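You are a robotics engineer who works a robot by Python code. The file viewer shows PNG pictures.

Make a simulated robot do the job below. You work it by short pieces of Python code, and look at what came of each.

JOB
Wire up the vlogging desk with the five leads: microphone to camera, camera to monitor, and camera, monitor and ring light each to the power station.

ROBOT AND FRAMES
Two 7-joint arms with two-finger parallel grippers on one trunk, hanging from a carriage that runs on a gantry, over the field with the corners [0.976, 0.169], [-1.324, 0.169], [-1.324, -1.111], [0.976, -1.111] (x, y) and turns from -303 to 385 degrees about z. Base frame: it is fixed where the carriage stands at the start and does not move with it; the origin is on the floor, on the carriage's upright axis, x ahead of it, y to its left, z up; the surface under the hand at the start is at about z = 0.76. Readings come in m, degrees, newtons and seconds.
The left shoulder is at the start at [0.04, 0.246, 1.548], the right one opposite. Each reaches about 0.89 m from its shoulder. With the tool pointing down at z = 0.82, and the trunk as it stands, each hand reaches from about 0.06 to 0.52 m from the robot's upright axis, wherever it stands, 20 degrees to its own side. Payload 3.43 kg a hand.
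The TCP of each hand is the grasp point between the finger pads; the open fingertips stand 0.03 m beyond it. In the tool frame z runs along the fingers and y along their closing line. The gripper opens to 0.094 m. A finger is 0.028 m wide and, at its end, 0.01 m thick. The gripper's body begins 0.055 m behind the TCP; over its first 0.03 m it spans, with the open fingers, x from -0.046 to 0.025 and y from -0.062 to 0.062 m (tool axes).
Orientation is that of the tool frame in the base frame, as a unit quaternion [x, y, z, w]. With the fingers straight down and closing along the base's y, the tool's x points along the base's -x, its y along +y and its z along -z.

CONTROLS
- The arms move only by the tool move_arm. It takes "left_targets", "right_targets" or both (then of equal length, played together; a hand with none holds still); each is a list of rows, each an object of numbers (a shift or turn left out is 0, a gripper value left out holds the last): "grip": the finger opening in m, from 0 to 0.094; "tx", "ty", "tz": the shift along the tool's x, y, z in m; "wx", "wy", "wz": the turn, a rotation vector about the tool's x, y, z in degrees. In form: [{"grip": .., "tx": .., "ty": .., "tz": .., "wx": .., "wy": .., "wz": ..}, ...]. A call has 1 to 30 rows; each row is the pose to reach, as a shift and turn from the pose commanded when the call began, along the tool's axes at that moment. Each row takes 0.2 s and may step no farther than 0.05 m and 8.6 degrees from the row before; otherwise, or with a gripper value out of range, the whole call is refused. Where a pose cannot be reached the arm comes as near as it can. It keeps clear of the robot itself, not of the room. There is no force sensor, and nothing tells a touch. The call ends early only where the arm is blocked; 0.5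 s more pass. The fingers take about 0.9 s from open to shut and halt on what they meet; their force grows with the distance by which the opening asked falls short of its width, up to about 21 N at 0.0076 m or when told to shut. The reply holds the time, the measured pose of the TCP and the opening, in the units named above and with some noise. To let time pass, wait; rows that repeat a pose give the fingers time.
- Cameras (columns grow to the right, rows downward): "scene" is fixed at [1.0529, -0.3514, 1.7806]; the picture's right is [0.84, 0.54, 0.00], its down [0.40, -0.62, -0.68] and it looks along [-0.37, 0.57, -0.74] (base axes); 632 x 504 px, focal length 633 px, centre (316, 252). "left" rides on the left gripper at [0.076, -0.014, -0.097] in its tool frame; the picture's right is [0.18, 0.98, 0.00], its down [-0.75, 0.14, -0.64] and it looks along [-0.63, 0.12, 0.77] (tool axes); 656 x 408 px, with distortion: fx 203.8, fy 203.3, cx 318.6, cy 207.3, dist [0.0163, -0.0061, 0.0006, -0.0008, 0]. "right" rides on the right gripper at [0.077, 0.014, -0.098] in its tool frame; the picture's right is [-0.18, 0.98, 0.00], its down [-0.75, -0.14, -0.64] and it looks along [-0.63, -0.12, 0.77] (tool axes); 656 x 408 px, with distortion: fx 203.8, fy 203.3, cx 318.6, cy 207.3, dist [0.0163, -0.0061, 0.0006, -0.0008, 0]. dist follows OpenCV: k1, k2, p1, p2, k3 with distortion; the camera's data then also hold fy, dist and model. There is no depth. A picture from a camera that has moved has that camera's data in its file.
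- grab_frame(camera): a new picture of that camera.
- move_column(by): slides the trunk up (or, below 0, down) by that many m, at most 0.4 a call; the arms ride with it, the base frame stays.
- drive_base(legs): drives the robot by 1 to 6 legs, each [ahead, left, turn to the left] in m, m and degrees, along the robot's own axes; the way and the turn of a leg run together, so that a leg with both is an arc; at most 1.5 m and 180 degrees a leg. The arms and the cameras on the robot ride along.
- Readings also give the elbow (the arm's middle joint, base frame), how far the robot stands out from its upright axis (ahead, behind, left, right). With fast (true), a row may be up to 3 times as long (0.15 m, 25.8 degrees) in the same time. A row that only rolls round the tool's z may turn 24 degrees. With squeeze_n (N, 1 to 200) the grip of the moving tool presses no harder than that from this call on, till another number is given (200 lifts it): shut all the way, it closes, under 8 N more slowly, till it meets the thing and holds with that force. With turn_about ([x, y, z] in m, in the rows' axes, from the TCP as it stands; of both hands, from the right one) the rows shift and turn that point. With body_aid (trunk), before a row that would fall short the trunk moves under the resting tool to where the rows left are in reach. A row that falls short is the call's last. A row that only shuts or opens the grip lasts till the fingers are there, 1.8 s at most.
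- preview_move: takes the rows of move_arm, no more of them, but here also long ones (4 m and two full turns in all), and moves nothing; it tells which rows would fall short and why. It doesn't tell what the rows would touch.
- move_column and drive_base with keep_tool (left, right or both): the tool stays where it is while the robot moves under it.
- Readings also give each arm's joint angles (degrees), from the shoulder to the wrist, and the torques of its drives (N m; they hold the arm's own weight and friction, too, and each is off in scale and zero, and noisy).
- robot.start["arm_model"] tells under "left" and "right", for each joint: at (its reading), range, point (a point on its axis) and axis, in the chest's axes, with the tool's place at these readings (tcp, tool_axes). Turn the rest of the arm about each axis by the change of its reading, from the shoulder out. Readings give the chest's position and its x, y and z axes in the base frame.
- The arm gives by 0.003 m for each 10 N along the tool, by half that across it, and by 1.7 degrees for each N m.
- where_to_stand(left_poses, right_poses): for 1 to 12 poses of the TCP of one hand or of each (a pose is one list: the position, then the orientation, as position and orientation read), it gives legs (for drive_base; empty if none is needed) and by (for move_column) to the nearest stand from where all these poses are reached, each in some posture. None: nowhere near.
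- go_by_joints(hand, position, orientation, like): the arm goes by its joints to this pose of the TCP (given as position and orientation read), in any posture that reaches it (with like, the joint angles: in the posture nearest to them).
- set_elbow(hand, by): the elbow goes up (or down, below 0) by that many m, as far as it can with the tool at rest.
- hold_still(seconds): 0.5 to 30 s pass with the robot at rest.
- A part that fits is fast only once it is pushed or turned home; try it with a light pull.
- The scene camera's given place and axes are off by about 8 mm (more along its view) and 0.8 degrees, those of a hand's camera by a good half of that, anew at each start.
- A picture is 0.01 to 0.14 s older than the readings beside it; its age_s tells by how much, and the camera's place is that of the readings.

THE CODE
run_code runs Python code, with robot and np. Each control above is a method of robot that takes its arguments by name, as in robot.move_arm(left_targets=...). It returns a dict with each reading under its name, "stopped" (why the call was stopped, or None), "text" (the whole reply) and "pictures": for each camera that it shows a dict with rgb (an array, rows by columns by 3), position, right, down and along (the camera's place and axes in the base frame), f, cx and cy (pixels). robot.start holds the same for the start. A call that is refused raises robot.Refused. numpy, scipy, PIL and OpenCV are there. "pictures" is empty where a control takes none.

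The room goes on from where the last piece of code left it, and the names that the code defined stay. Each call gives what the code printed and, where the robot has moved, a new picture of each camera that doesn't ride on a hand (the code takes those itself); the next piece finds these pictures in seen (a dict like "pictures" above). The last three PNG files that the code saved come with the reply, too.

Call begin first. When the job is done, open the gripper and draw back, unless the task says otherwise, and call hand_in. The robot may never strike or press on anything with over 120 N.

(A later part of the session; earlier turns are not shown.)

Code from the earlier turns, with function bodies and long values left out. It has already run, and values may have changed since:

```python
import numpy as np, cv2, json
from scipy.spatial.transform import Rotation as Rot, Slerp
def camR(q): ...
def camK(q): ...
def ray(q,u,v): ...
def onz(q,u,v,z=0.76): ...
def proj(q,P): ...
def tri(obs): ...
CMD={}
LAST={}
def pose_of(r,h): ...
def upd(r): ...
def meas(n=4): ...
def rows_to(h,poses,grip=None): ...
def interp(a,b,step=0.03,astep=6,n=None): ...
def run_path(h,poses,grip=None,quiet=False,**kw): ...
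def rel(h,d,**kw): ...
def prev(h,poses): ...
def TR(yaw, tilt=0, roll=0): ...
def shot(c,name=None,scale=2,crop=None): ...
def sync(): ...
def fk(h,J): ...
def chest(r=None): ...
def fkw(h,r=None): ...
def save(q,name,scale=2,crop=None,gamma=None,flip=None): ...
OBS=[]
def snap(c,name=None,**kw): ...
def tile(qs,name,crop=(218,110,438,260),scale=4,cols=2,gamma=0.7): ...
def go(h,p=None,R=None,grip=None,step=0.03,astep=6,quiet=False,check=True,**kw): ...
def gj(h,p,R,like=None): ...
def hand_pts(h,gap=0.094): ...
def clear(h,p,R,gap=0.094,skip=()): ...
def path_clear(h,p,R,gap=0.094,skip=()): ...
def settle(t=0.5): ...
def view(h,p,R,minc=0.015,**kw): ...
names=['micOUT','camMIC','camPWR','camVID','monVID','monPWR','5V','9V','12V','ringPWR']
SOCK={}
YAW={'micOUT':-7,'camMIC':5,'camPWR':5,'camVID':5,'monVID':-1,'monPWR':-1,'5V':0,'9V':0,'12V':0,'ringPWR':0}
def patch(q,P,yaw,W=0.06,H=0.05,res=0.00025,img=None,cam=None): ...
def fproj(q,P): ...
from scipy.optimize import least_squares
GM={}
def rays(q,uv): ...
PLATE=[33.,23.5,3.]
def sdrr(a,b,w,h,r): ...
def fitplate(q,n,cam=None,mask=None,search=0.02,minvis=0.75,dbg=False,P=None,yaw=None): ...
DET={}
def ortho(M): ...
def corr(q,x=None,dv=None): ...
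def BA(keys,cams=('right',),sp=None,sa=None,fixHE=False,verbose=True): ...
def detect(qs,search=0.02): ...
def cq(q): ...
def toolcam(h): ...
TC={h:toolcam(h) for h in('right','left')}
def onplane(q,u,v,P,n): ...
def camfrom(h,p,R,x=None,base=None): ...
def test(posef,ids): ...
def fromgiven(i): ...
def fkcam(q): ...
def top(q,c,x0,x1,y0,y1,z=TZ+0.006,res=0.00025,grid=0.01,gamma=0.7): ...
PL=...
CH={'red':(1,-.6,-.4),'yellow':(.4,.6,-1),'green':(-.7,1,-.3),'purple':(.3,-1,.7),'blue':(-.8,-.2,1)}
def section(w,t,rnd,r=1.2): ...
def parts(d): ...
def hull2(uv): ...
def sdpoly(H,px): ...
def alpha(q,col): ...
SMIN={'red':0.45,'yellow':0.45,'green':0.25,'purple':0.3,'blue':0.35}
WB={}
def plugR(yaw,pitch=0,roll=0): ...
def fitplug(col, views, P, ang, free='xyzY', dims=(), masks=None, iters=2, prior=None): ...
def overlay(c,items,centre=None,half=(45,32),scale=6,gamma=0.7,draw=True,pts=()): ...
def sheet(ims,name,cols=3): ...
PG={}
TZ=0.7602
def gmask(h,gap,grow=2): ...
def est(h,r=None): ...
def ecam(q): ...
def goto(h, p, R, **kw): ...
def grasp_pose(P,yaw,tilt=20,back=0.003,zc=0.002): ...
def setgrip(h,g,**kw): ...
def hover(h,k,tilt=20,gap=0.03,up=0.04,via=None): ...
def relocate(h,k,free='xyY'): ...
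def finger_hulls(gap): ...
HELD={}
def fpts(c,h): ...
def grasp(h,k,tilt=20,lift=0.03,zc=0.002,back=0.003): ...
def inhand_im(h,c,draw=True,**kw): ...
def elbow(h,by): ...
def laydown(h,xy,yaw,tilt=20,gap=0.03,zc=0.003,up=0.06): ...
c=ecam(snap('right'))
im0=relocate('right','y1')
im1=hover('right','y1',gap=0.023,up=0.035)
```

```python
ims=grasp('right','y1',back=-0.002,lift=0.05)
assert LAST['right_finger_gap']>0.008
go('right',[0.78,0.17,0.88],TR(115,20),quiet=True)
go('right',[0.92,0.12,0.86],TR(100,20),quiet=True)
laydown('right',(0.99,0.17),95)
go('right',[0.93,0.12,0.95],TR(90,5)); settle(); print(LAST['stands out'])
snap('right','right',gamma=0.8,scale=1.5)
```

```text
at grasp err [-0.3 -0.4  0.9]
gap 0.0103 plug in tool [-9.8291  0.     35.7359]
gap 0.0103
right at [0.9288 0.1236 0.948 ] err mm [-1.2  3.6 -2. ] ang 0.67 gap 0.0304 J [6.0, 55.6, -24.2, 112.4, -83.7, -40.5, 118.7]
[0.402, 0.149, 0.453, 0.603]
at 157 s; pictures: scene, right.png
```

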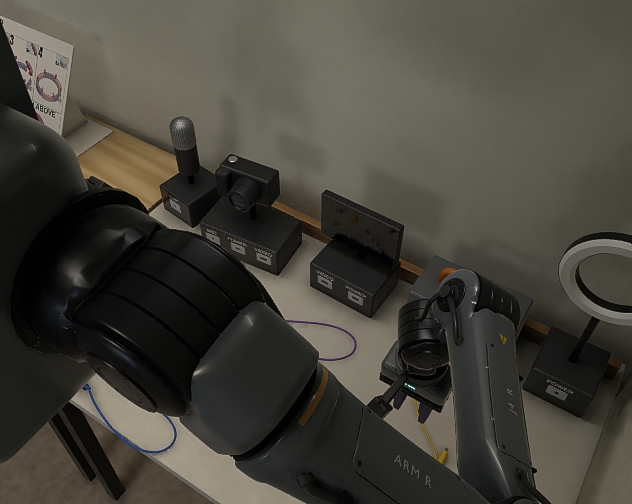

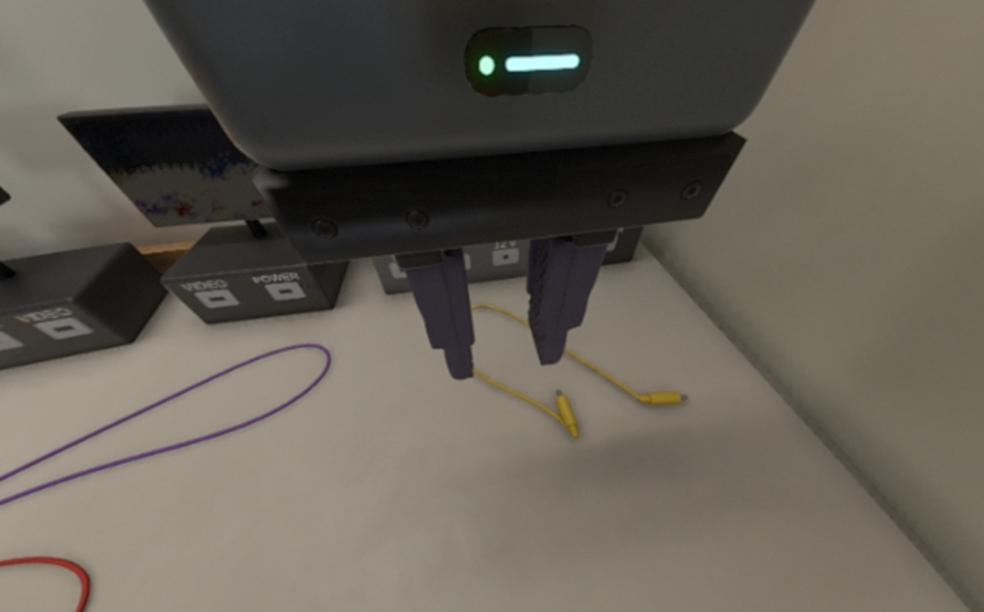

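```python
print(LAST['right_joint torques'],LAST['right_elbow'])
r=upd(robot.drive_base(legs=[[0,0.36,0]])); sync(); print(r['stopped'],LAST['robot x, y, heading'],CMD['left'][0],CMD['right'][0],LAST['stands out']); print(LAST['right_joint torques'])
r=gj('right',[0.42,0.12,0.92],TR(90,20),[-15,15,-15,110,-5,-70,25])
```

```text
[10.37, 9.42, 9.03, 3.48, 0.12, 0.22, 0.16] [1.1038, -0.1301, 1.2211]
None [0.2206, -0.2232, 90.2] [-0.0157  0.1159  1.0008] [0.5628 0.1216 0.9485] [0.402, 0.149, 0.453, 0.603]
[10.03, 8.62, 8.83, 3.79, 0.13, 0.16, 0.15]
None [0.4198 0.1199 0.9213] [-23.8, 14.9, -14.7, 121.0, -1.2, -75.1, 22.4] [0.5468, -0.284, 1.1022]
at 164 s; pictures: scene
```

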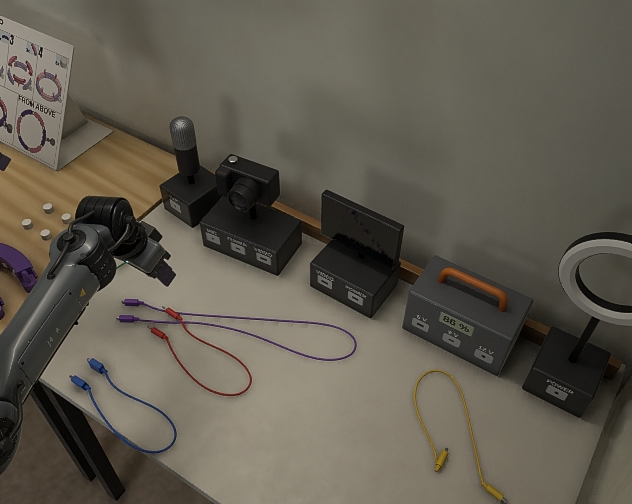

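```python
def go2(tl,tr,step=0.03,astep=6,gl=None,gr=None,**kw):
    T={'left':tl,'right':tr}; T={h:(np.array(t[0],float),t[1]) if t is not None else CMD[h] for h,t in T.items()}
    n=max(len(interp(CMD[h],T[h],step,astep)) for h in T); assert n<=30
    rows={h+'_targets':rows_to(h,interp(CMD[h],T[h],n=n),g) for h,g in(('left',gl),('right',gr))}
    t=robot.preview_move(**rows)['text']
    if 'every row is in reach' not in t: print('PREVIEW:',t); raise RuntimeError('not in reach')
    r=upd(robot.move_arm(**rows,**kw))
    for h in T:
        pm,Rm=pose_of(r,h); e=np.linalg.norm(pm-T[h][0])
        if r['stopped'] or e>0.01: print('!!',h,r['stopped'],e,r['text']); sync(); raise RuntimeError('short')
    CMD.update(T); return r
def drive(dx=0,dy=0,**kw):
    x,y,hd=LAST['robot x, y, heading']; a=np.radians(hd)
    r=upd(robot.drive_base(legs=[[float(dx*np.cos(a)+dy*np.sin(a)),float(-dx*np.sin(a)+dy*np.cos(a)),float(90-hd) if abs(90-hd)>1.5 else 0.]],**kw)); sync()
    print('drive',r['stopped'],LAST['robot x, y, heading'],CMD['left'][0],CMD['right'][0],LAST['stands out'])
def column(by,**kw):
    r=upd(robot.move_column(by=by,**kw)); sync(); print('column',r['stopped'],LAST['chest position'],CMD['left'][0],CMD['right'][0])
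for k in('g1','g2'): PG[k][1][2]=TZ+0.0083
im=hover('right','g2',tilt=15,gap=0.026,up=0.045)
sheet([im],'t')
```

```text
clear (np.float64(0.04720000000000002), 'table', 16)
g2 [0.2639 0.2352 0.7685] [80.  0. 90.] moved [-0.5 -0.4  0. ] e 0.104 J [7.3, 4.3, -43.2, 81.7, 16.3, -75.0, 38.5]
at 166 s; pictures: scene, t.png
```

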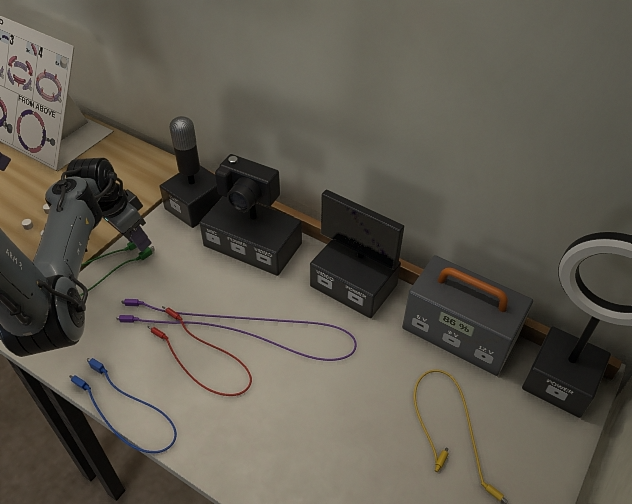

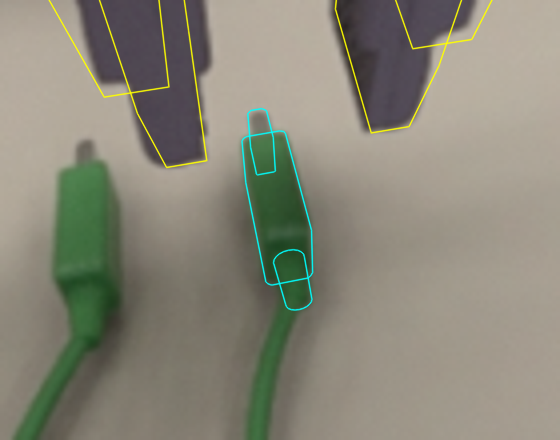

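```python
ims=grasp('right','g2',tilt=3,zc=0.007,back=0.0,lift=0.04)
assert LAST['right_finger_gap']>0.006
go('right',[0.42,0.17,0.88],TR(85,3))
go('left',[0.15,0.17,0.92],TR(80,15),grip=0.026); settle()
im=relocate('left','g1'); snap('left','left',gamma=0.8,scale=1.2)
sheet(ims+[im],'t')
```

```text
at grasp err [0.2 2.  0. ]
gap 0.01 plug in tool [-12.2363   0.      30.0682]
gap 0.01
right at [0.4213 0.1685 0.8775] err mm [ 1.3 -1.5 -2.5] ang 0.36 gap 0.01 J [-8.3, 1.9, -7.4, 101.7, -1.9, -90.3, 15.2]
left at [0.1489 0.1699 0.9185] err mm [-1.1 -0.1 -1.5] ang 0.41 gap 0.0267 J [-1.1, 9.6, -29.9, 105.0, -26.2, -84.9, 47.4]
g1 [0.2229 0.2445 0.7685] [93.4  0.  90. ] moved [-1.9  1.4  0. ] e 0.115 J [-1.2, 9.6, -29.9, 105.1, -26.2, -84.8, 47.4]
at 176 s; pictures: scene, left.png, t.png
```

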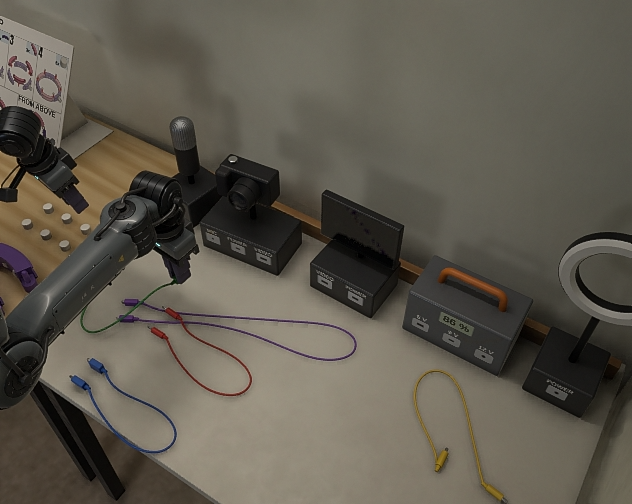

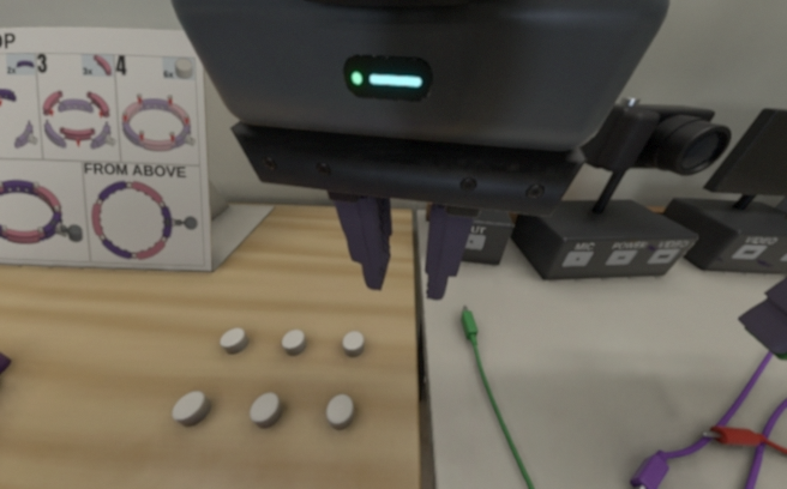

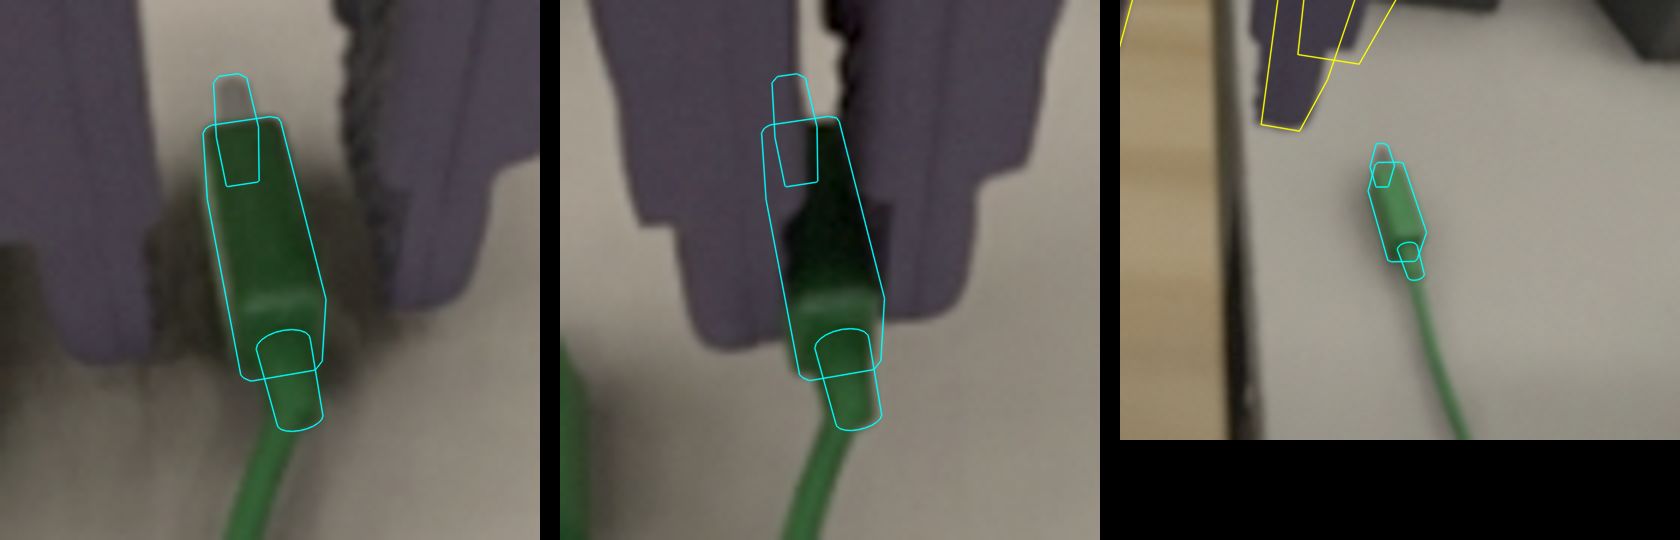

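```python
im=hover('left','g1',tilt=15,gap=0.026,up=0.045)
ims=grasp('left','g1',tilt=3,zc=0.007,back=0.0,lift=0.04)
sheet([im]+ims,'t')
assert LAST['left_finger_gap']>0.006
go2(([0.20,0.17,0.92],TR(90,3)),([0.41,0.17,0.92],TR(90,3)))
column(0.125)
```

```text
clear (np.float64(0.04720000000000002), 'table', 16)
g1 [0.2221 0.2439 0.7685] [93.3  0.  90. ] moved [-0.7 -0.6  0. ] e 0.107 J [15.2, 4.2, -49.0, 76.8, -8.9, -74.0, 60.4]
at grasp err [-0.8  0.9 -0.8]
gap 0.01 plug in tool [-13.5385   0.      29.406 ]
gap 0.01
column None [0.2203, -0.222, 1.5434] [0.2001 0.1714 1.0442] [0.409  0.1701 1.0429]
at 189 s; pictures: scene, t.png
```

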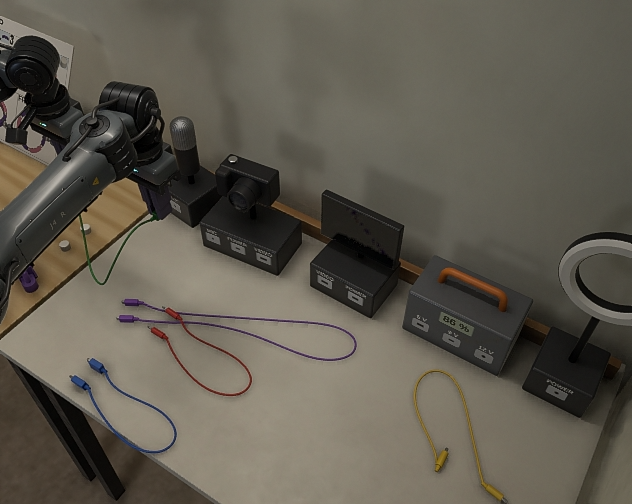

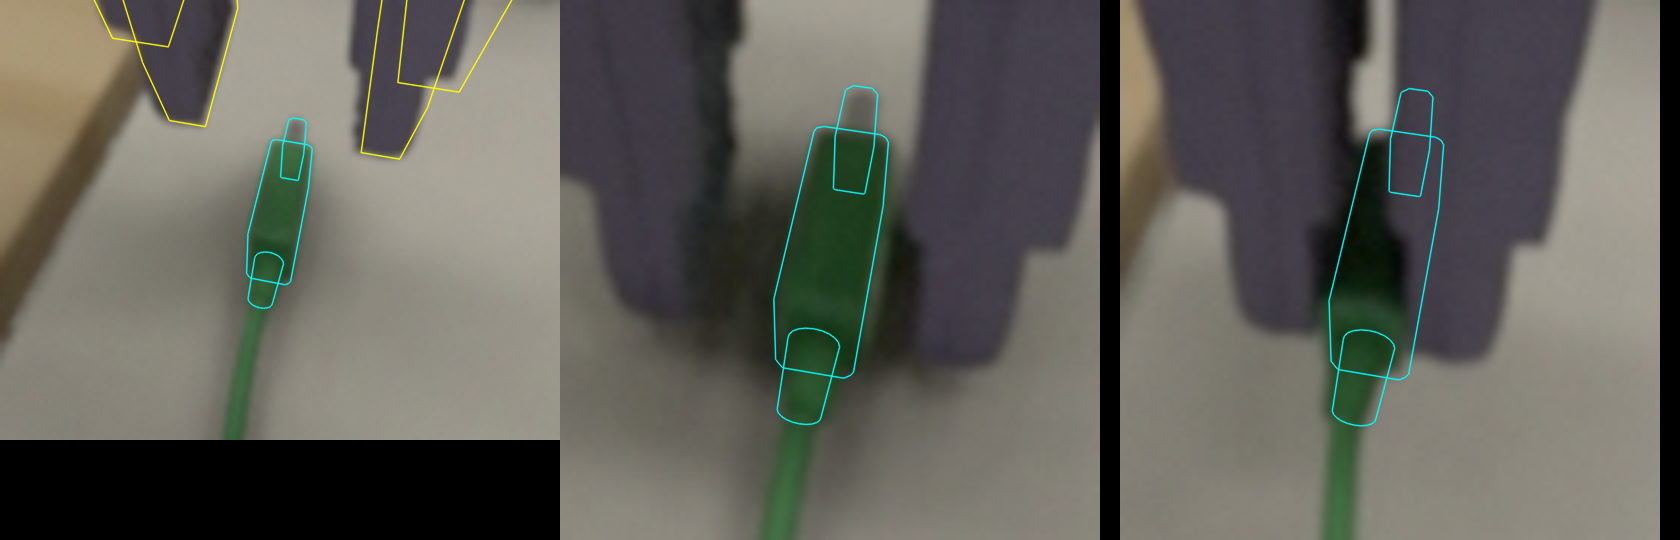

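```python
print(LAST['stands out'])
drive(0.41,0)
def tip_pose(h,xy,yaw,roll,tilt=3,zc=0.001):
    H=HELD[h]; R=TR(yaw,tilt,roll); p=np.array([xy[0],xy[1],0])-R.apply(H['P']); p[2]=0
    pts=np.vstack([H['R'].apply(parts(PL[H['col']])[0])+H['P']]+finger_hulls(LAST[h+'_finger_gap']))
    z=R.apply(pts)[:,2]; n=len(parts(PL[H['col']])[0]); print('plug low - finger low mm',round((z[:n].min()-z[n:].min())*1000,1))
    p[2]=TZ+zc-z.min(); return p,R
pl,Rl=tip_pose('left',(0.76,0.15),92,-50); pr,Rr=tip_pose('right',(0.87,0.15),88,50)
go2(([0.70,0.06,1.02],TR(90,3,-15)),([0.90,0.06,1.02],TR(90,3,15)))
print(LAST['stands out'],LAST['left_joint angles'],LAST['right_joint angles'])
column(-0.12)
```

```text
[0.441, 0.094, 0.308, 0.305]
drive None [0.6175, -0.2167, 90.8] [0.5986 0.1741 1.0439] [0.8076 0.1729 1.0422] [0.441, 0.094, 0.308, 0.305]
plug low - finger low mm 2.5
plug low - finger low mm 2.1
[0.324, 0.102, 0.314, 0.385] [-8.6, -1.6, -40.2, 100.1, -22.2, -82.1, 61.0] [-18.6, -10.7, 10.4, 115.2, 59.2, -100.0, -70.8]
column None [0.6205, -0.2203, 1.4231] [0.6992 0.0594 0.9033] [0.896  0.0558 0.9038]
at 199 s; pictures: scene
```

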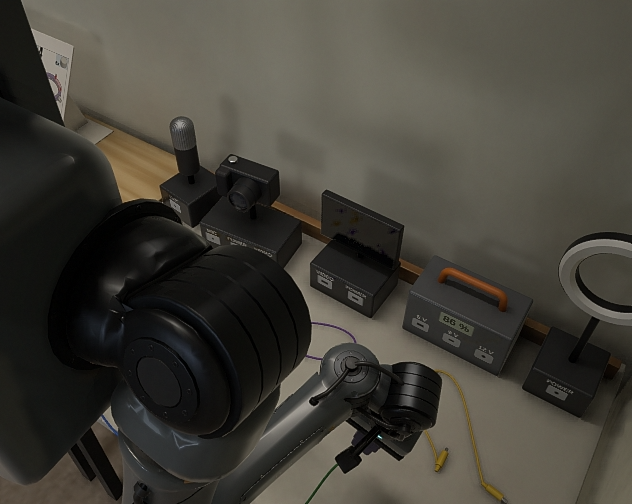

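```python
go2((pl+[-0.02,0,0.07],TR(92,3,-25)),(pr+[0.02,0,0.07],TR(88,3,25)))
print(LAST['stands out'],LAST['left_joint angles'],LAST['right_joint angles']); settle()
a=snap('left');b=snap('right'); tile([a,b],'t',crop=(0,0,656,300),scale=1)
print(robot.preview_move(left_targets=rows_to('left',interp(CMD['left'],(pl+[0,0,.02],Rl),n=8)),right_targets=rows_to('right',interp(CMD['right'],(pr+[0,0,.02],Rr),n=8)))['text'])
```

```text
[0.398, 0.094, 0.312, 0.431] [-2.0, -9.5, -27.1, 81.7, -30.1, -67.0, 57.1] [3.7, -12.8, 26.5, 89.5, 69.8, -101.8, -92.4]
every row is in reach
at 201 s; pictures: scene, t.png
```

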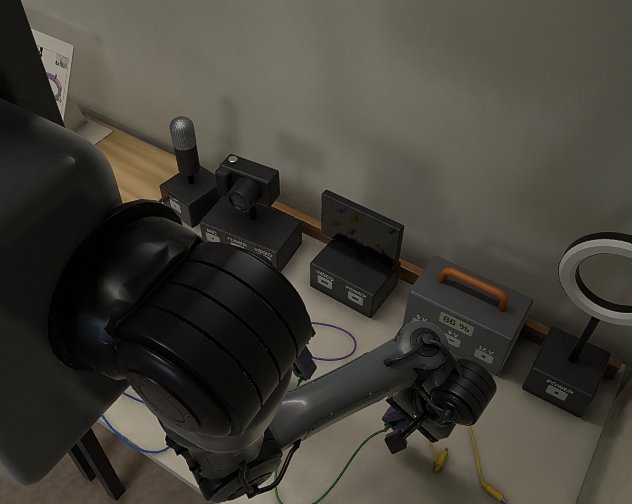

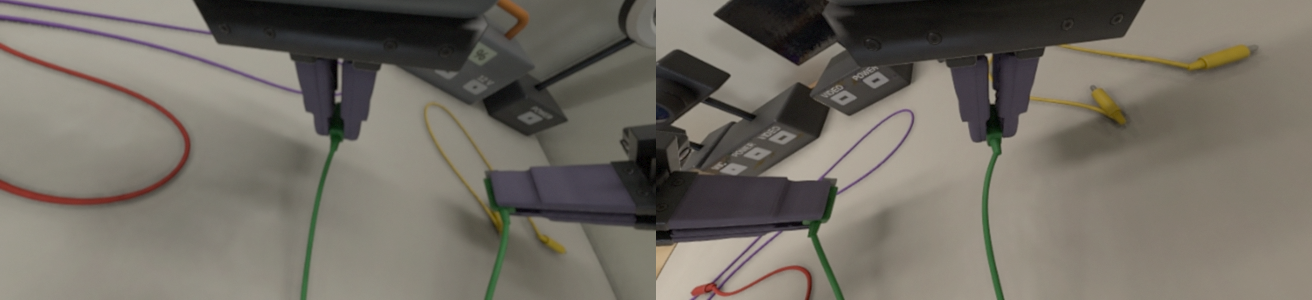

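```python
go2((pl+[0,0,.02],Rl),(pr+[0,0,.02],Rr)); settle()
print(LAST['stands out'],LAST['left_joint angles'],LAST['right_joint angles'])
def tip_release(h,p,R,roll):
    goto(h,p+[0,0,0.006],R,quiet=True,step=0.007); settle(); goto(h,p,R,quiet=True,step=0.004); settle()
    H=HELD.pop(h); pe,Re=est(h); g=LAST[h+'_finger_gap']
    up=Re.apply([0,1,0]); up=up*np.sign(up[2])
    p0,R0=CMD[h]
    run_path(h,[(p0+up*0.001,R0),(p0+up*0.003,R0)]+[(p0+up*0.0045,R0)]*3,grip=g+0.009,quiet=True)
    out=-Re.apply([0,0,1]); oh=out*[1,1,0]; oh/=np.linalg.norm(oh)
    rel(h,oh*0.016+[0,0,0.001],step=0.003,quiet=True); rel(h,out*0.03+[0,0,0.02],step=0.015,quiet=True); settle()
    P=pe+Re.apply(H['P'])+oh*0.005; col=H['col']; P[2]=TZ+PL[col]['t']/2000
    PG[H['k']]=(col,P,np.array([(Re*H['R']).as_euler('ZYX',degrees=True)[0],0,0]))
tip_release('left',pl,Rl,-50)
tip_release('right',pr,Rr,50)
a=snap('left');b=snap('right'); tile([a,b],'t',crop=(100,0,560,260),scale=2)
```

```text
[0.41, 0.094, 0.312, 0.483] [2.5, -9.2, -16.4, 60.2, -47.4, -33.2, 56.3] [18.6, -11.1, 53.1, 61.9, 63.6, -108.5, -107.6]
at 218 s; pictures: scene, t.png
```

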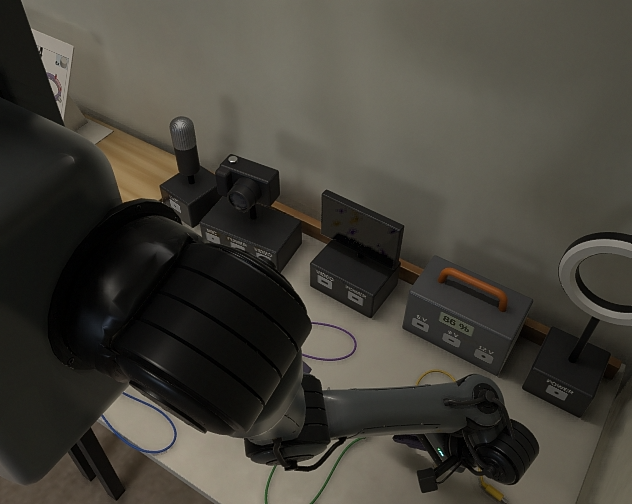

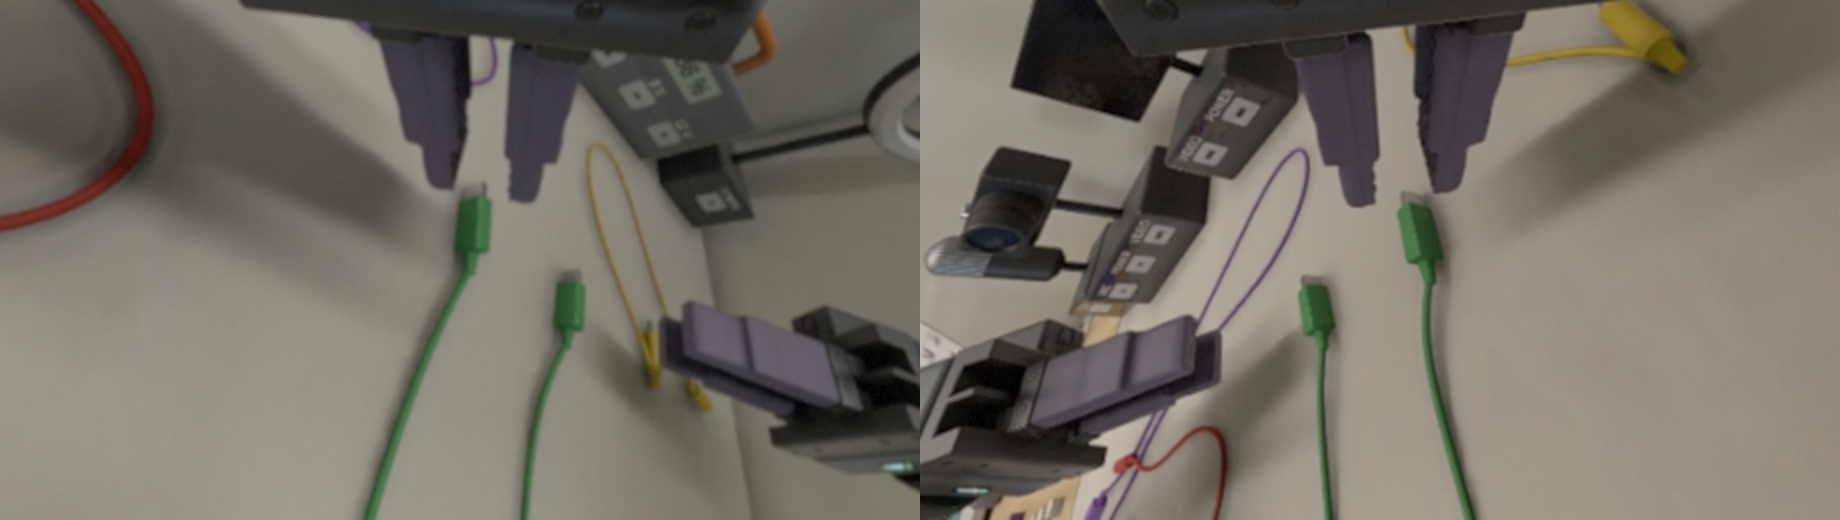

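```python
ca,cb=ecam(a),ecam(b); ims=[]
for k in('g1','g2'):
    col,P,ang=PG[k]; best=None
    for r0 in(0,90):
        o=fitplug(col,[ca,cb],P+[0,0,0.003*(r0>0)],[ang[0],0,r0],'xyzYR',masks=[gmask('left',ca['gap']),gmask('right',cb['gap'])]); print(k,r0,o[0],o[1],round(o[3],3))
        if best is None or o[3]<best[3]: best=o
    PG[k]=(col,best[0],best[1]); ims+=[overlay(c,[(col,best[0],plugR(*best[1]))],half=(30,35),scale=6) for c in(ca,cb)]
sheet(ims,'t',4)
```

```text
g1 0 [0.7659 0.1508 0.7685] [102.4152   0.       5.2723] 0.152
g1 90 [0.7659 0.1508 0.7685] [102.4151   0.       5.2724] 0.152
g2 0 [0.8642 0.1494 0.7684] [88.0211  0.     -7.3029] 0.14
g2 90 [0.8645 0.1501 0.7683] [87.3466  0.     89.973 ] 0.083
at 218 s; pictures: t.png
```

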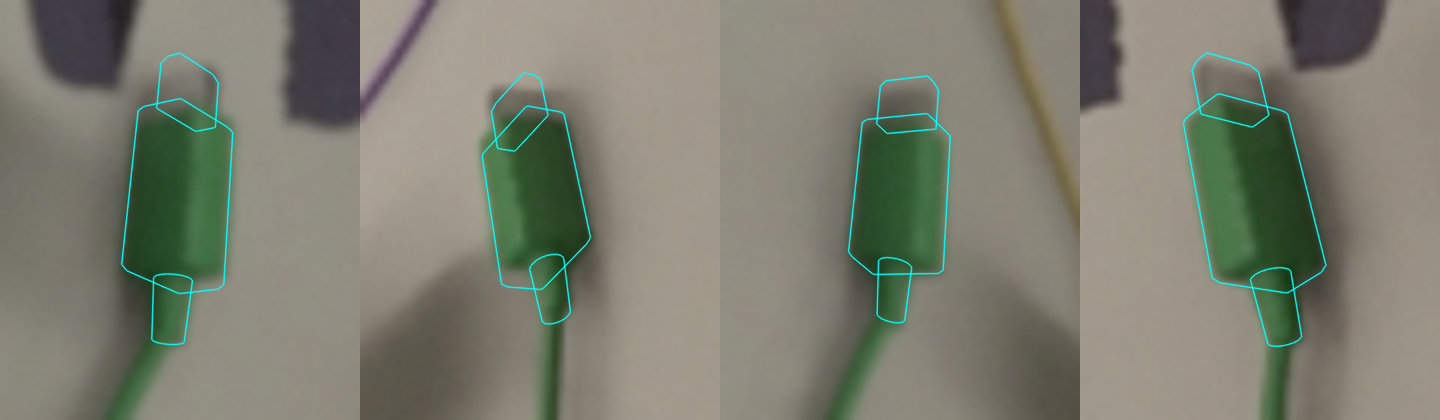

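```python
PG['g1']=('green',np.array([0.7659,0.1508,TZ+0.0083]),np.array([95.,0,90]))
go2(([0.62,0.14,0.95],TR(90,15,-15)),([0.90,0.14,0.95],TR(90,15,15)))
drive(-0.43,0)
JR=[-15,15,-15,110,-5,-70,25]; JL=[-15,15,-15,110,-5,-70,25]
r=gj('left',[0.05,0.14,0.97],TR(70,30),[-15,10,-10,115,0,-70,10])
r=gj('right',[0.47,0.10,0.92],TR(120,20),JR)
PG['r2'][1][2]=TZ+0.0056
im=hover('right','r2',gap=0.028); sheet([im],'t')
```

```text
PREVIEW: right hand would fall short: row 2, 3, 4, 5, 6, 7 (row 2: the arm would meet the robot's body; short by 0.007 m and 2.0 degrees; another posture of the arm reaches the last pose; with body_aid the robot looks for a place from which the rows are in reach)
Traceback (most recent call last):
  File "code44", line 3, in <module>
    go2(([0.62,0.14,0.95],TR(90,15,-15)),([0.90,0.14,0.95],TR(90,15,15)))
    ~~~^^^^^^^^^^^^^^^^^^^^^^^^^^^^^^^^^^^^^^^^^^^^^^^^^^^^^^^^^^^^^^^^^^
  File "code37", line 7, in go2
    if 'every row is in reach' not in t: print('PREVIEW:',t); raise RuntimeError('not in reach')
                                                              ^^^^^^^^^^^^^^^^^^^^^^^^^^^^^^^^^^
RuntimeError: not in reach
at 218 s; pictures: scene
```

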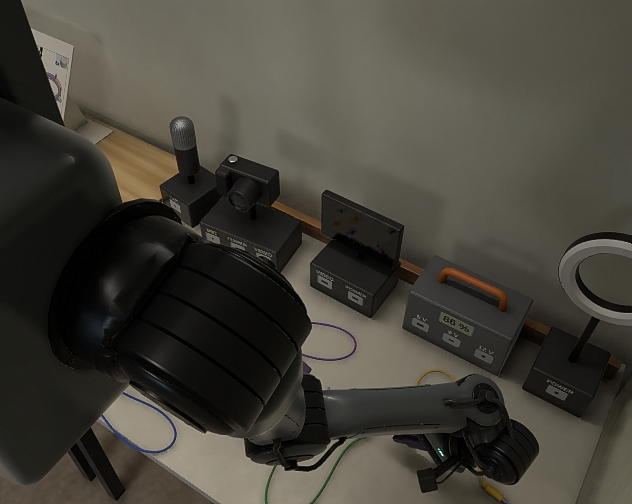

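```python
column(0.12)
drive(-0.43,-0.12)
go('left',[0.15,0.03,0.98],TR(90,15,-15))
r=gj('right',[0.50,0.0,1.0],TR(90,20),[-15,15,-15,110,-5,-70,25])
r=gj('left',[0.03,0.03,1.08],TR(70,35),[-15,10,-10,115,0,-70,10])
column(-0.12)
drive(0,0.13)
```

```text
column None [0.6203, -0.2195, 1.5418] [0.7049 0.1299 0.9535] [0.9259 0.1324 0.9542]
drive None [0.1966, -0.3414, 91.8] [0.2743 0.0091 0.9537] [0.4966 0.0147 0.9538] [0.392, 0.094, 0.309, 0.517]
left at [0.1517 0.0304 0.978 ] err mm [ 1.7  0.4 -2. ] ang 0.36 gap 0.0189 J [-4.3, 10.1, -30.5, 96.4, -26.7, -64.4, 59.4]
None [ 0.5009 -0.001   1.0002] [-26.4, 9.8, 11.0, 112.5, -33.2, -63.4, 31.2] [0.5094, -0.415, 1.2338]
None [0.0297 0.031  1.0791] [-26.3, -4.1, -2.6, 122.4, -17.3, -62.6, -4.7] [-0.0244, -0.4339, 1.2267]
column None [0.1972, -0.3418, 1.4222] [0.0302 0.0308 0.9589] [ 0.5012 -0.001   0.8797]
drive None [0.1955, -0.2159, 89.9] [0.0451 0.1623 0.96  ] [0.5134 0.1176 0.8793] [0.411, 0.144, 0.308, 0.407]
at 237 s; pictures: scene
```

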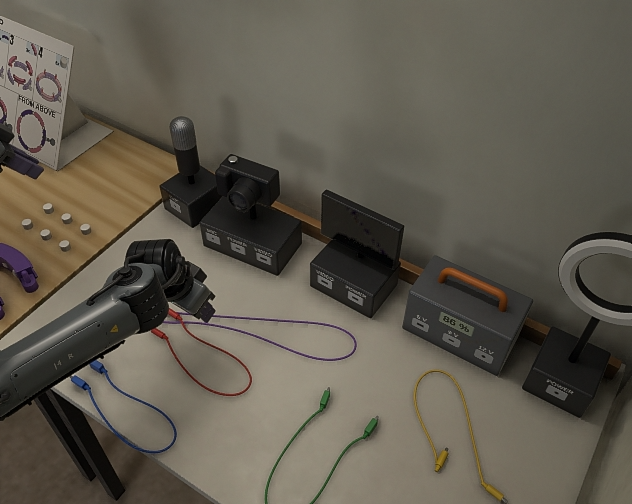

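```python
PG['r2'][1][2]=TZ+0.0056
go('right',[0.45,0.09,0.86],TR(150,15),grip=0.028,quiet=True)
im=hover('right','r2',tilt=15,gap=0.028)
ims=grasp('right','r2',tilt=15,zc=0.0008,back=0.003,lift=0.04)
sheet([im]+ims,'t')
```

```text
clear (np.float64(0.042200000000000015), 'table', 16)
r2 [0.4094 0.0837 0.7658] [180.1   0.    0. ] moved [-0.6  0.3  0. ] e 0.108 J [-8.7, 29.3, -11.7, 97.0, -73.1, -47.4, -1.7]
at grasp err [-1.5 -0.  -0.7]
gap 0.0109 plug in tool [-13.511    0.      32.0579]
gap 0.0109
at 249 s; pictures: scene, t.png
```

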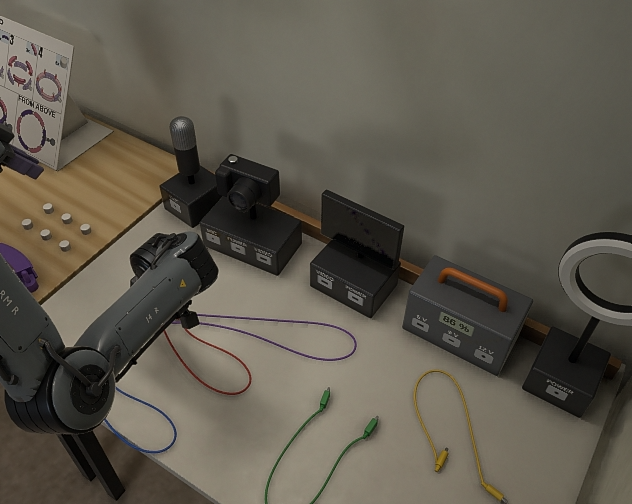

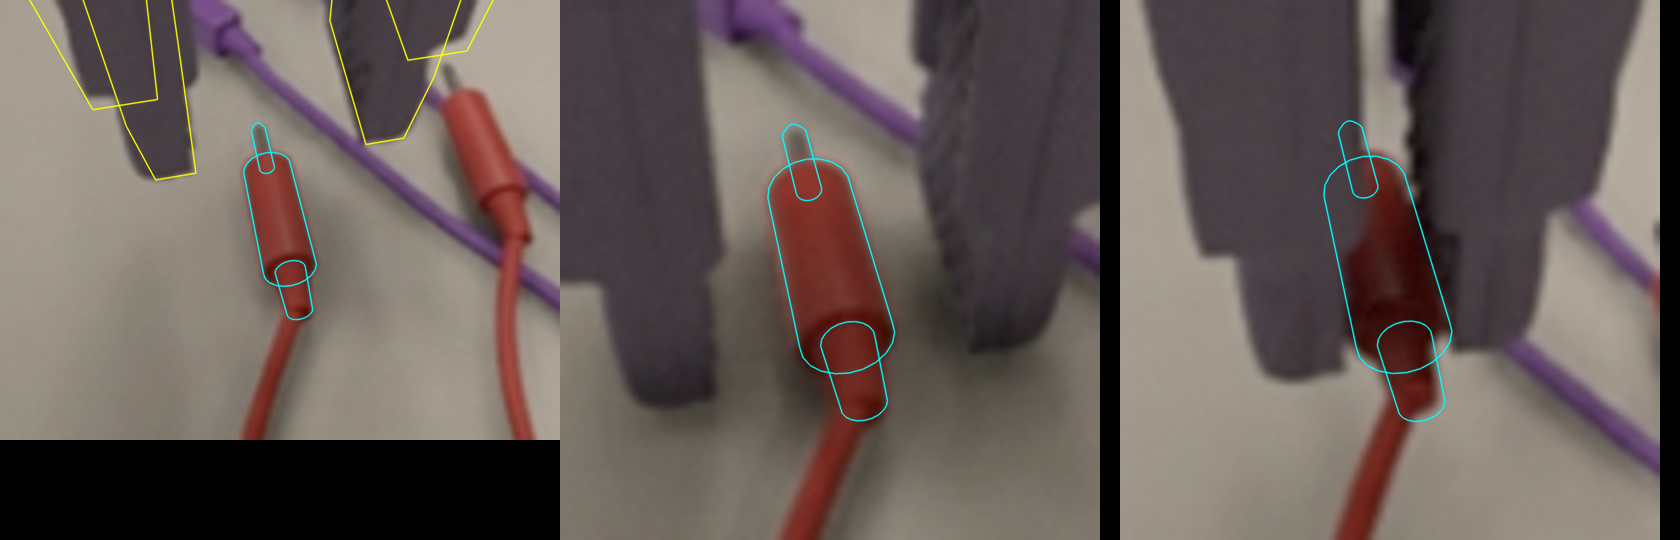

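```python
def face_yaw(q,n,half=0.04):
    c=cq(q); pa,A,B,uv=patch(q,SOCK[n]-[0,0,0.04],YAW[n],2*half,0.02,0.0002,cam=c)
    g=cv2.GaussianBlur(pa.astype(np.float32).mean(2),(0,0),2); gy=np.gradient(g,axis=0); k=gy.argmax(0)
    ok=~GM[q['cam']][np.clip(uv[k,np.arange(len(k)),1].astype(int),0,407),np.clip(uv[k,np.arange(len(k)),0].astype(int),0,655)]
    P=np.array([onz(c,*uv[k[j],j],TZ+0.002) for j in range(0,len(k),5) if ok[j]])
    a=np.polyfit(P[:,0],P[:,1],1); r=P[:,1]-np.polyval(a,P[:,0]); m=np.abs(r)<2*r.std(); a=np.polyfit(P[m,0],P[m,1],1)
    return round(np.degrees(np.arctan(a[0])),2),round(r.std()*1000,2)
for i,n in[(16,'micOUT'),(17,'micOUT'),(18,'micOUT'),(25,'micOUT'),(23,'micOUT'),(17,'camPWR'),(24,'camPWR'),(0,'camPWR'),(6,'ringPWR'),(3,'ringPWR'),(5,'ringPWR'),(3,'9V')]:
    print(i,n,face_yaw(OBS[i],n,0.035))
d=SOCK['camVID']-SOCK['camMIC'];print(np.degrees(np.arctan2(d[1],d[0])))
d=SOCK['monPWR']-SOCK['monVID'];print(np.degrees(np.arctan2(d[1],d[0])))
d=SOCK['12V']-SOCK['5V'];print(np.degrees(np.arctan2(d[1],d[0])))
print(np.median([[d['w'],d['h']] for k,d in DET.items() if k[0]>15 and d['vis']>0.97],0))
```

```text
16 micOUT (np.float64(-7.61), np.float64(0.72))
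17 micOUT (np.float64(-8.14), np.float64(0.76))
18 micOUT (np.float64(-8.01), np.float64(1.03))
25 micOUT (np.float64(-7.38), np.float64(1.18))
23 micOUT (np.float64(-7.73), np.float64(0.77))
17 camPWR (np.float64(6.13), np.float64(1.13))
24 camPWR (np.float64(6.43), np.float64(0.87))
0 camPWR (np.float64(5.69), np.float64(0.3))
6 ringPWR (np.float64(-0.03), np.float64(0.63))
3 ringPWR (np.float64(0.22), np.float64(0.46))
5 ringPWR (np.float64(-0.16), np.float64(0.52))
3 9V (np.float64(0.41), np.float64(1.21))
5.564482268839099
-1.5518999812189094
0.05960831613708527
[32.9555 23.6471]
at 249 s; pictures: none, as the robot has not moved
```

```python
YAW.update(micOUT=-7.8,camMIC=5.6,camPWR=5.6,camVID=5.6,monVID=-1.55,monPWR=-1.55); YAW.update({'5V':0.05,'9V':0.05,'12V':0.05,'ringPWR':0})
PLATE[:2]=[32.9,23.5]
def sframe(n): return plugR(90+YAW[n])   # X into the socket, Y to the left, Z up
def spheres(h,gap):
    s=1 if h=='right' else -1; S=[]
    for sy in(-1,1):
        for x in(-.007,.007):
            for z,r in((.022,.009),(.008,.009),(-.008,.011),(-.025,.012),(-.042,.014)): S.append([x,sy*(gap/2+r*0.7),z,r])
    for x in(-.022,.003):
        for y in(-.033,0,.033): S+=[[x,y,-.078,.027],[x,y*.8,-.1,.027]]
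    S+=[[0,0,-.14,.048],[0,0,-.19,.065],[.092,s*.016,-.113,.027],[.055,s*.008,-.135,.016]]
    return np.array(S)
def hh(pl,Rl,gl,pr,Rr,gr):
    A=spheres('left',gl);B=spheres('right',gr); a=Rl.apply(A[:,:3])+pl;b=Rr.apply(B[:,:3])+pr
    return (np.linalg.norm(a[:,None]-b[None],axis=2)-A[:,3][:,None]-B[:,3][None]).min()
def colmask(q):
    a=q['rgb'].astype(np.float32)/np.array(WB[q['cam']],np.float32); m=np.zeros(a.shape[:2],bool)
    for col in CH: m|=((a@np.array(CH[col],np.float32))/(a.mean(2)+15)>SMIN[col]+0.1)&(a.mean(2)>25)
    return cv2.dilate(m.astype(np.uint8),np.ones((5,5),np.uint8))>0
def othermask(c,h,read):
    o='left' if h=='right' else 'right'; p,R=est(o,read); m=np.zeros((408,656),np.uint8)
    Hs=finger_hulls(read[o+'_finger_gap'])+[np.array([[x,y,z] for x in(-.046,.025) for y in(-.055,.055) for z in(-.05,-.15)])]
    if o in HELD: Hs=Hs+[HELD[o]['R'].apply(x)+HELD[o]['P'] for x in parts(PL[HELD[o]['col']])]
    for H in Hs:
        W=R.apply(H)+p
        if ((W-c['position'])@c['along']).min()>0.02:
            uv=fproj(c,W)
            if np.abs(uv).max()<2000: cv2.fillConvexPoly(m,np.round(hull2(uv)).astype(np.int32),1)
    return cv2.dilate(m,np.ones((7,7),np.uint8))>0
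PLUGGED={}
def pnp(q,verbose=True,minvis=0.45,search=0.006):
    h=q['cam']; c=ecam(q); m=gmask(h,c['gap'],3)|colmask(q)|othermask(c,h,q['read'])
    items=[(HELD[h]['col'],c['tp']+c['tR'].apply(HELD[h]['P']),c['tR']*HELD[h]['R'])] if h in HELD else []
    items+=[(col,SOCK[n],sframe(n)) for n,col in PLUGGED.items()]
    mm=np.zeros(m.shape,np.uint8)
    for col,P,R in items:
        if (P-c['position'])@c['along']>0.06:
            for x in parts(PL[col]): cv2.fillConvexPoly(mm,np.round(hull2(fproj(c,R.apply(x)+P))).astype(np.int32),1)
    m|=cv2.dilate(mm,np.ones((7,7),np.uint8))>0
    D={}
    for n in names:
        if np.linalg.norm(SOCK[n]-c['position'])>0.45: continue
        try: d=fitplate(q,n,cam=c,mask=m,search=0,minvis=minvis)
        except Exception as e: d=None
        if d and d['con']>15 and d['rms']<0.13*d['con'] and np.linalg.norm(d['P']-SOCK[n])<0.0055: D[n]=d
    if not D: print('no plates'); c['D']=D; c['mask']=m; return c
    def cam(x): return camfrom(h,c['tp']+x[:3],Rot.from_rotvec(x[3:])*c['tR'])
    sg=np.array([0.06 if d['vis']>0.9 else 0.2 for d in D.values()])[:,None]
    def f(x): return np.r_[((fproj(cam(x),[SOCK[n] for n in D])-[d['uv'] for d in D.values()])/sg).ravel(),x[:3]/0.001,x[3:]/np.radians(0.12)]
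    s=least_squares(f,np.zeros(6),x_scale=1e-3,loss='soft_l1',f_scale=2); o=cam(s.x); sd=np.sqrt(np.diag(np.linalg.inv(s.jac.T@s.jac)))
    o.update(rgb=q['rgb'],id=q['id'],gap=c['gap'],tp=c['tp']+s.x[:3],tR=Rot.from_rotvec(s.x[3:])*c['tR'],D=D,mask=m)
    if verbose: print(h,'pnp',{n:round(d['vis'],2) for n,d in D.items()},'shift',np.round(s.x[:3]*1000,2),np.round(np.degrees(s.x[3:]),2),'sd',np.round(sd[:3]*1000,2),'res',np.round(np.abs(s.fun[:-6].reshape(-1,2)*sg).max(),2))
    return o
def ins_pose(h,n,gapd):
    H=HELD[h]; Rs=sframe(n); R=Rs*H['R'].inv()
    P=SOCK[n]-Rs.apply([PL[H['col']]['l']/1000+gapd,0,0]); return P-R.apply(H['P']),R
def tiprel(h,n,c):
    H=HELD[h]; Rs=sframe(n); Rw=c['tR']*H['R']; T=c['tp']+c['tR'].apply(H['P'])+Rw.apply([PL[H['col']]['l']/1000,0,0])
    e=(Rs.inv()*Rw).as_euler('ZYX',degrees=True); return Rs.inv().apply(T-SOCK[n])*1000,e*[1,-1,1]
go('right',[0.33,0.12,0.88],TR(140,15),quiet=True)
p,R=ins_pose('right','micOUT',0.012)
go('right',p+[0.0,-0.06,0.03],R); print(path_clear('right',p,R,0.011))
goto('right',p,R,step=0.015); settle()
c=pnp(snap('right','right',gamma=0.7)); print(tiprel('right','micOUT',c))
```

```text
right at [0.2382 0.2378 0.86  ] err mm [ 0.6 -0.5  0.9] ang 0.49 gap 0.0109 J [11.9, 7.0, -43.0, 82.5, -5.2, -76.9, 56.1]
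(np.float64(0.015507816089663784), 'mic', 9)
right at [0.2373 0.2976 0.8309] err mm [ 0.9 -1.7  3.1] ang 0.35 gap 0.0109 J [20.2, 0.8, -39.0, 63.4, -7.1, -68.1, 52.6]
right pnp {'camMIC': np.float64(1.0)} shift [-0.81  0.2  -1.13] [-0.    0.04  0.01] sd [0.83 0.6  0.58] res 0.0
(array([-11.9057,   0.9788,   0.3673]), array([ 0.2668, -0.0242,  0.1838]))
at 255 s; pictures: scene, right.png
```

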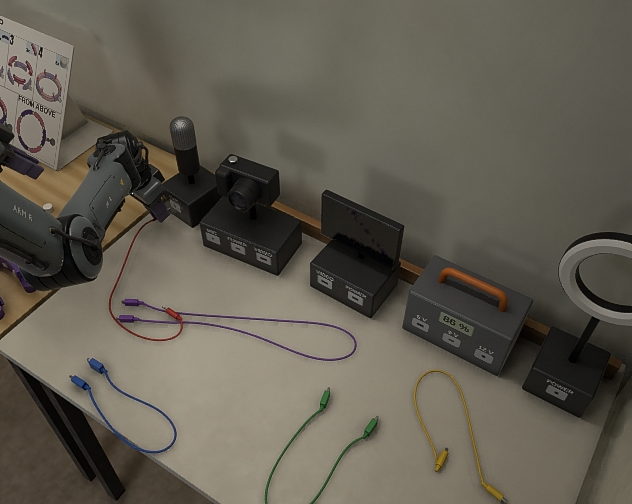

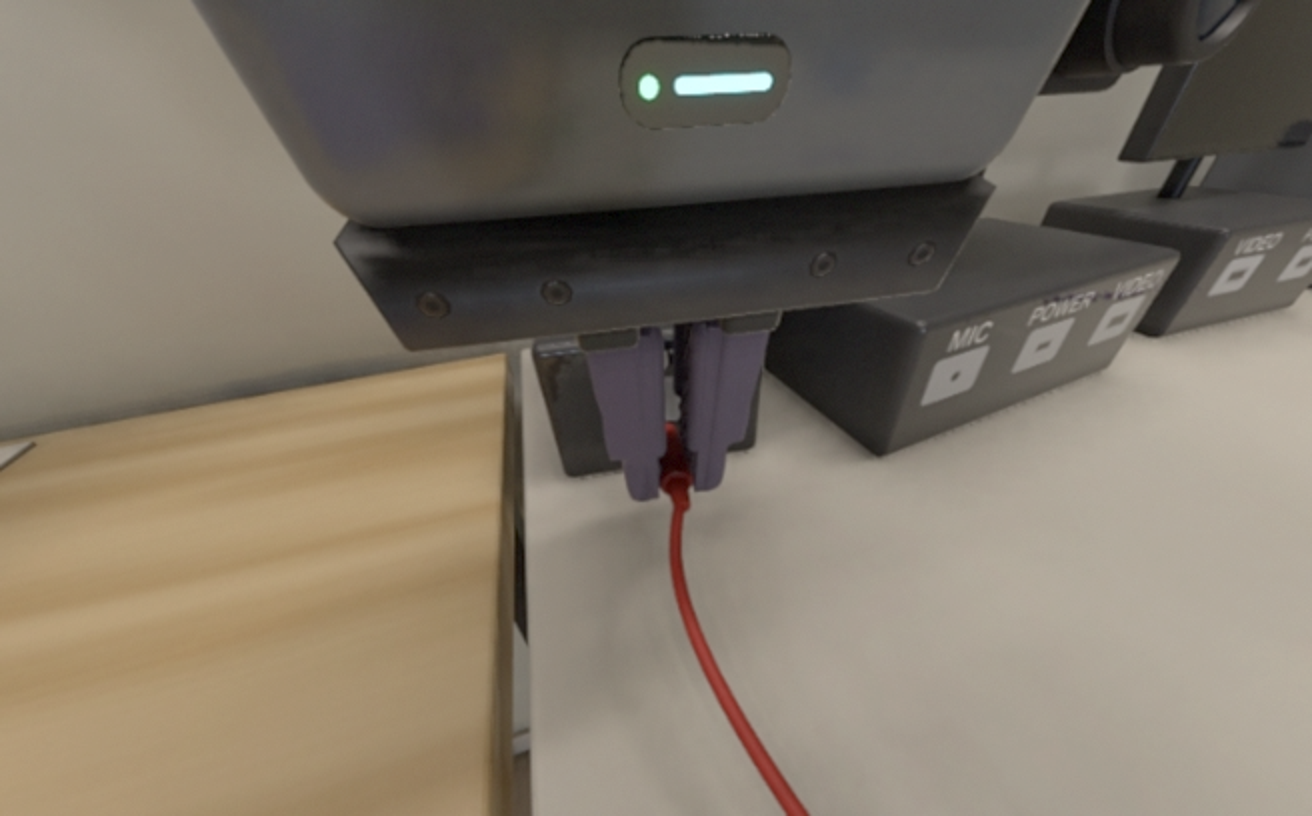

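```python
import inspect
src_fit=None
_fp=fitplate
# allow more oblique plates
import types
consts=tuple(0.22 if (isinstance(k,float) and k==0.4) else k for k in fitplate.__code__.co_consts)
fitplate=types.FunctionType(fitplate.__code__.replace(co_consts=consts),globals(),'fitplate',fitplate.__defaults__)
def obs_candidates(o,n,az,els=(8,16,24),dists=(0.13,0.15,0.17,0.19,0.22),gap=0.0,minhh=0.02,adv=0.03):
    h='right' if o=='left' else 'left'; Rs=sframe(n); T=SOCK[n]-Rs.apply([0.006,0,0]); sgn=1 if o=='left' else -1
    holder=[ins_pose(h,n,g) for g in(0.012,-PL[HELD[h]['col']]['l']/1000)] ; gm=gmask(o,gap,4); out=[]
    for el in els:
        for dist in dists:
            dv=Rs.apply([-np.cos(np.radians(az))*np.cos(np.radians(el)),sgn*np.sin(np.radians(az))*np.cos(np.radians(el)),np.sin(np.radians(el))]); pc=T+dv*dist
            y0=np.degrees(np.arctan2(-dv[1],-dv[0]))
            for dy in range(-50,51,10):
                for tilt in(20,30,40,50,60):
                    R=TR(y0+dy,tilt); p=pc-R.apply(TC[o]['position']); c=camfrom(o,p,R)
                    pts=np.array([T+Rs.apply([x,y,z]) for x,y in((0.006,-.018),(0.006,.018),(-.035,0)) for z in(-.014,.014)])
                    uv=fproj(c,pts)
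                    if uv.min()<8 or uv[:,0].max()>648 or uv[:,1].max()>400: continue
                    mk=np.zeros((408,656),np.uint8); cv2.fillConvexPoly(mk,hull2(uv).astype(np.int32),1)
                    if (gm&(mk>0)).any(): continue
                    ce=clear(o,p,R,gap)[0]
                    if ce<0.018: continue
                    d=min(hh(p,R,gap,*hp,LAST[h+'_finger_gap']) if o=='left' else hh(*hp,LAST[h+'_finger_gap'],p,R,gap) for hp in holder)
                    if d<minhh: continue
                    u=fproj(c,[T,T+[0,0,.001]]); out.append((np.linalg.norm(u[1]-u[0]),el,dist,y0+dy,tilt,round(ce,3),round(d,3),p,R))
    out.sort(key=lambda t:-t[0]); return out
for az in(75,55,40):
    C=obs_candidates('left','micOUT',az); print(az,len(C))
    for t in C[:5]: print('  ',np.round(t[:7],3),t[7])
```

```text
75 15
   [  1.564  16.      0.22  -42.8    60.      0.032   0.025] [0.1419 0.2307 0.8808]
   [ 1.506 16.     0.19  47.2   40.     0.019  0.026] [0.1428 0.4235 0.8251]
   [ 1.428 16.     0.22  37.2   60.     0.034  0.052] [0.1331 0.4054 0.8808]
   [ 1.416 16.     0.22  47.2   50.     0.034  0.053] [0.1163 0.4221 0.857 ]
   [ 1.3   16.     0.22  47.2   40.     0.034  0.048] [0.1142 0.4199 0.8334]
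55 16
   [ 1.64  16.     0.19  67.2   50.     0.04   0.021] [0.1212 0.3869 0.8488]
   [ 1.428 16.     0.22  57.2   60.     0.048  0.041] [0.1171 0.3637 0.8808]
   [ 1.416 16.     0.22  67.2   50.     0.048  0.045] [0.0956 0.3737 0.857 ]
   [ 1.381  8.     0.22  67.2   50.     0.018  0.05 ] [0.0899 0.3708 0.827 ]
   [ 1.3   16.     0.22  67.2   40.     0.041  0.042] [0.0944 0.371  0.8334]
40 6
   [ 1.428 16.     0.22  72.2   60.     0.048  0.026] [0.1151 0.3302 0.8808]
   [ 1.416 16.     0.22  82.2   50.     0.048  0.032] [0.0917 0.3343 0.857 ]
   [ 1.381  8.     0.22  82.2   50.     0.018  0.035] [0.087 0.33  0.827]
   [ 1.3   16.     0.22  82.2   40.     0.041  0.03 ] [0.0913 0.3314 0.8334]
   [ 1.264 24.     0.22  82.2   40.     0.069  0.022] [0.0991 0.3384 0.8622]
at 255 s; pictures: none, as the robot has not moved
```

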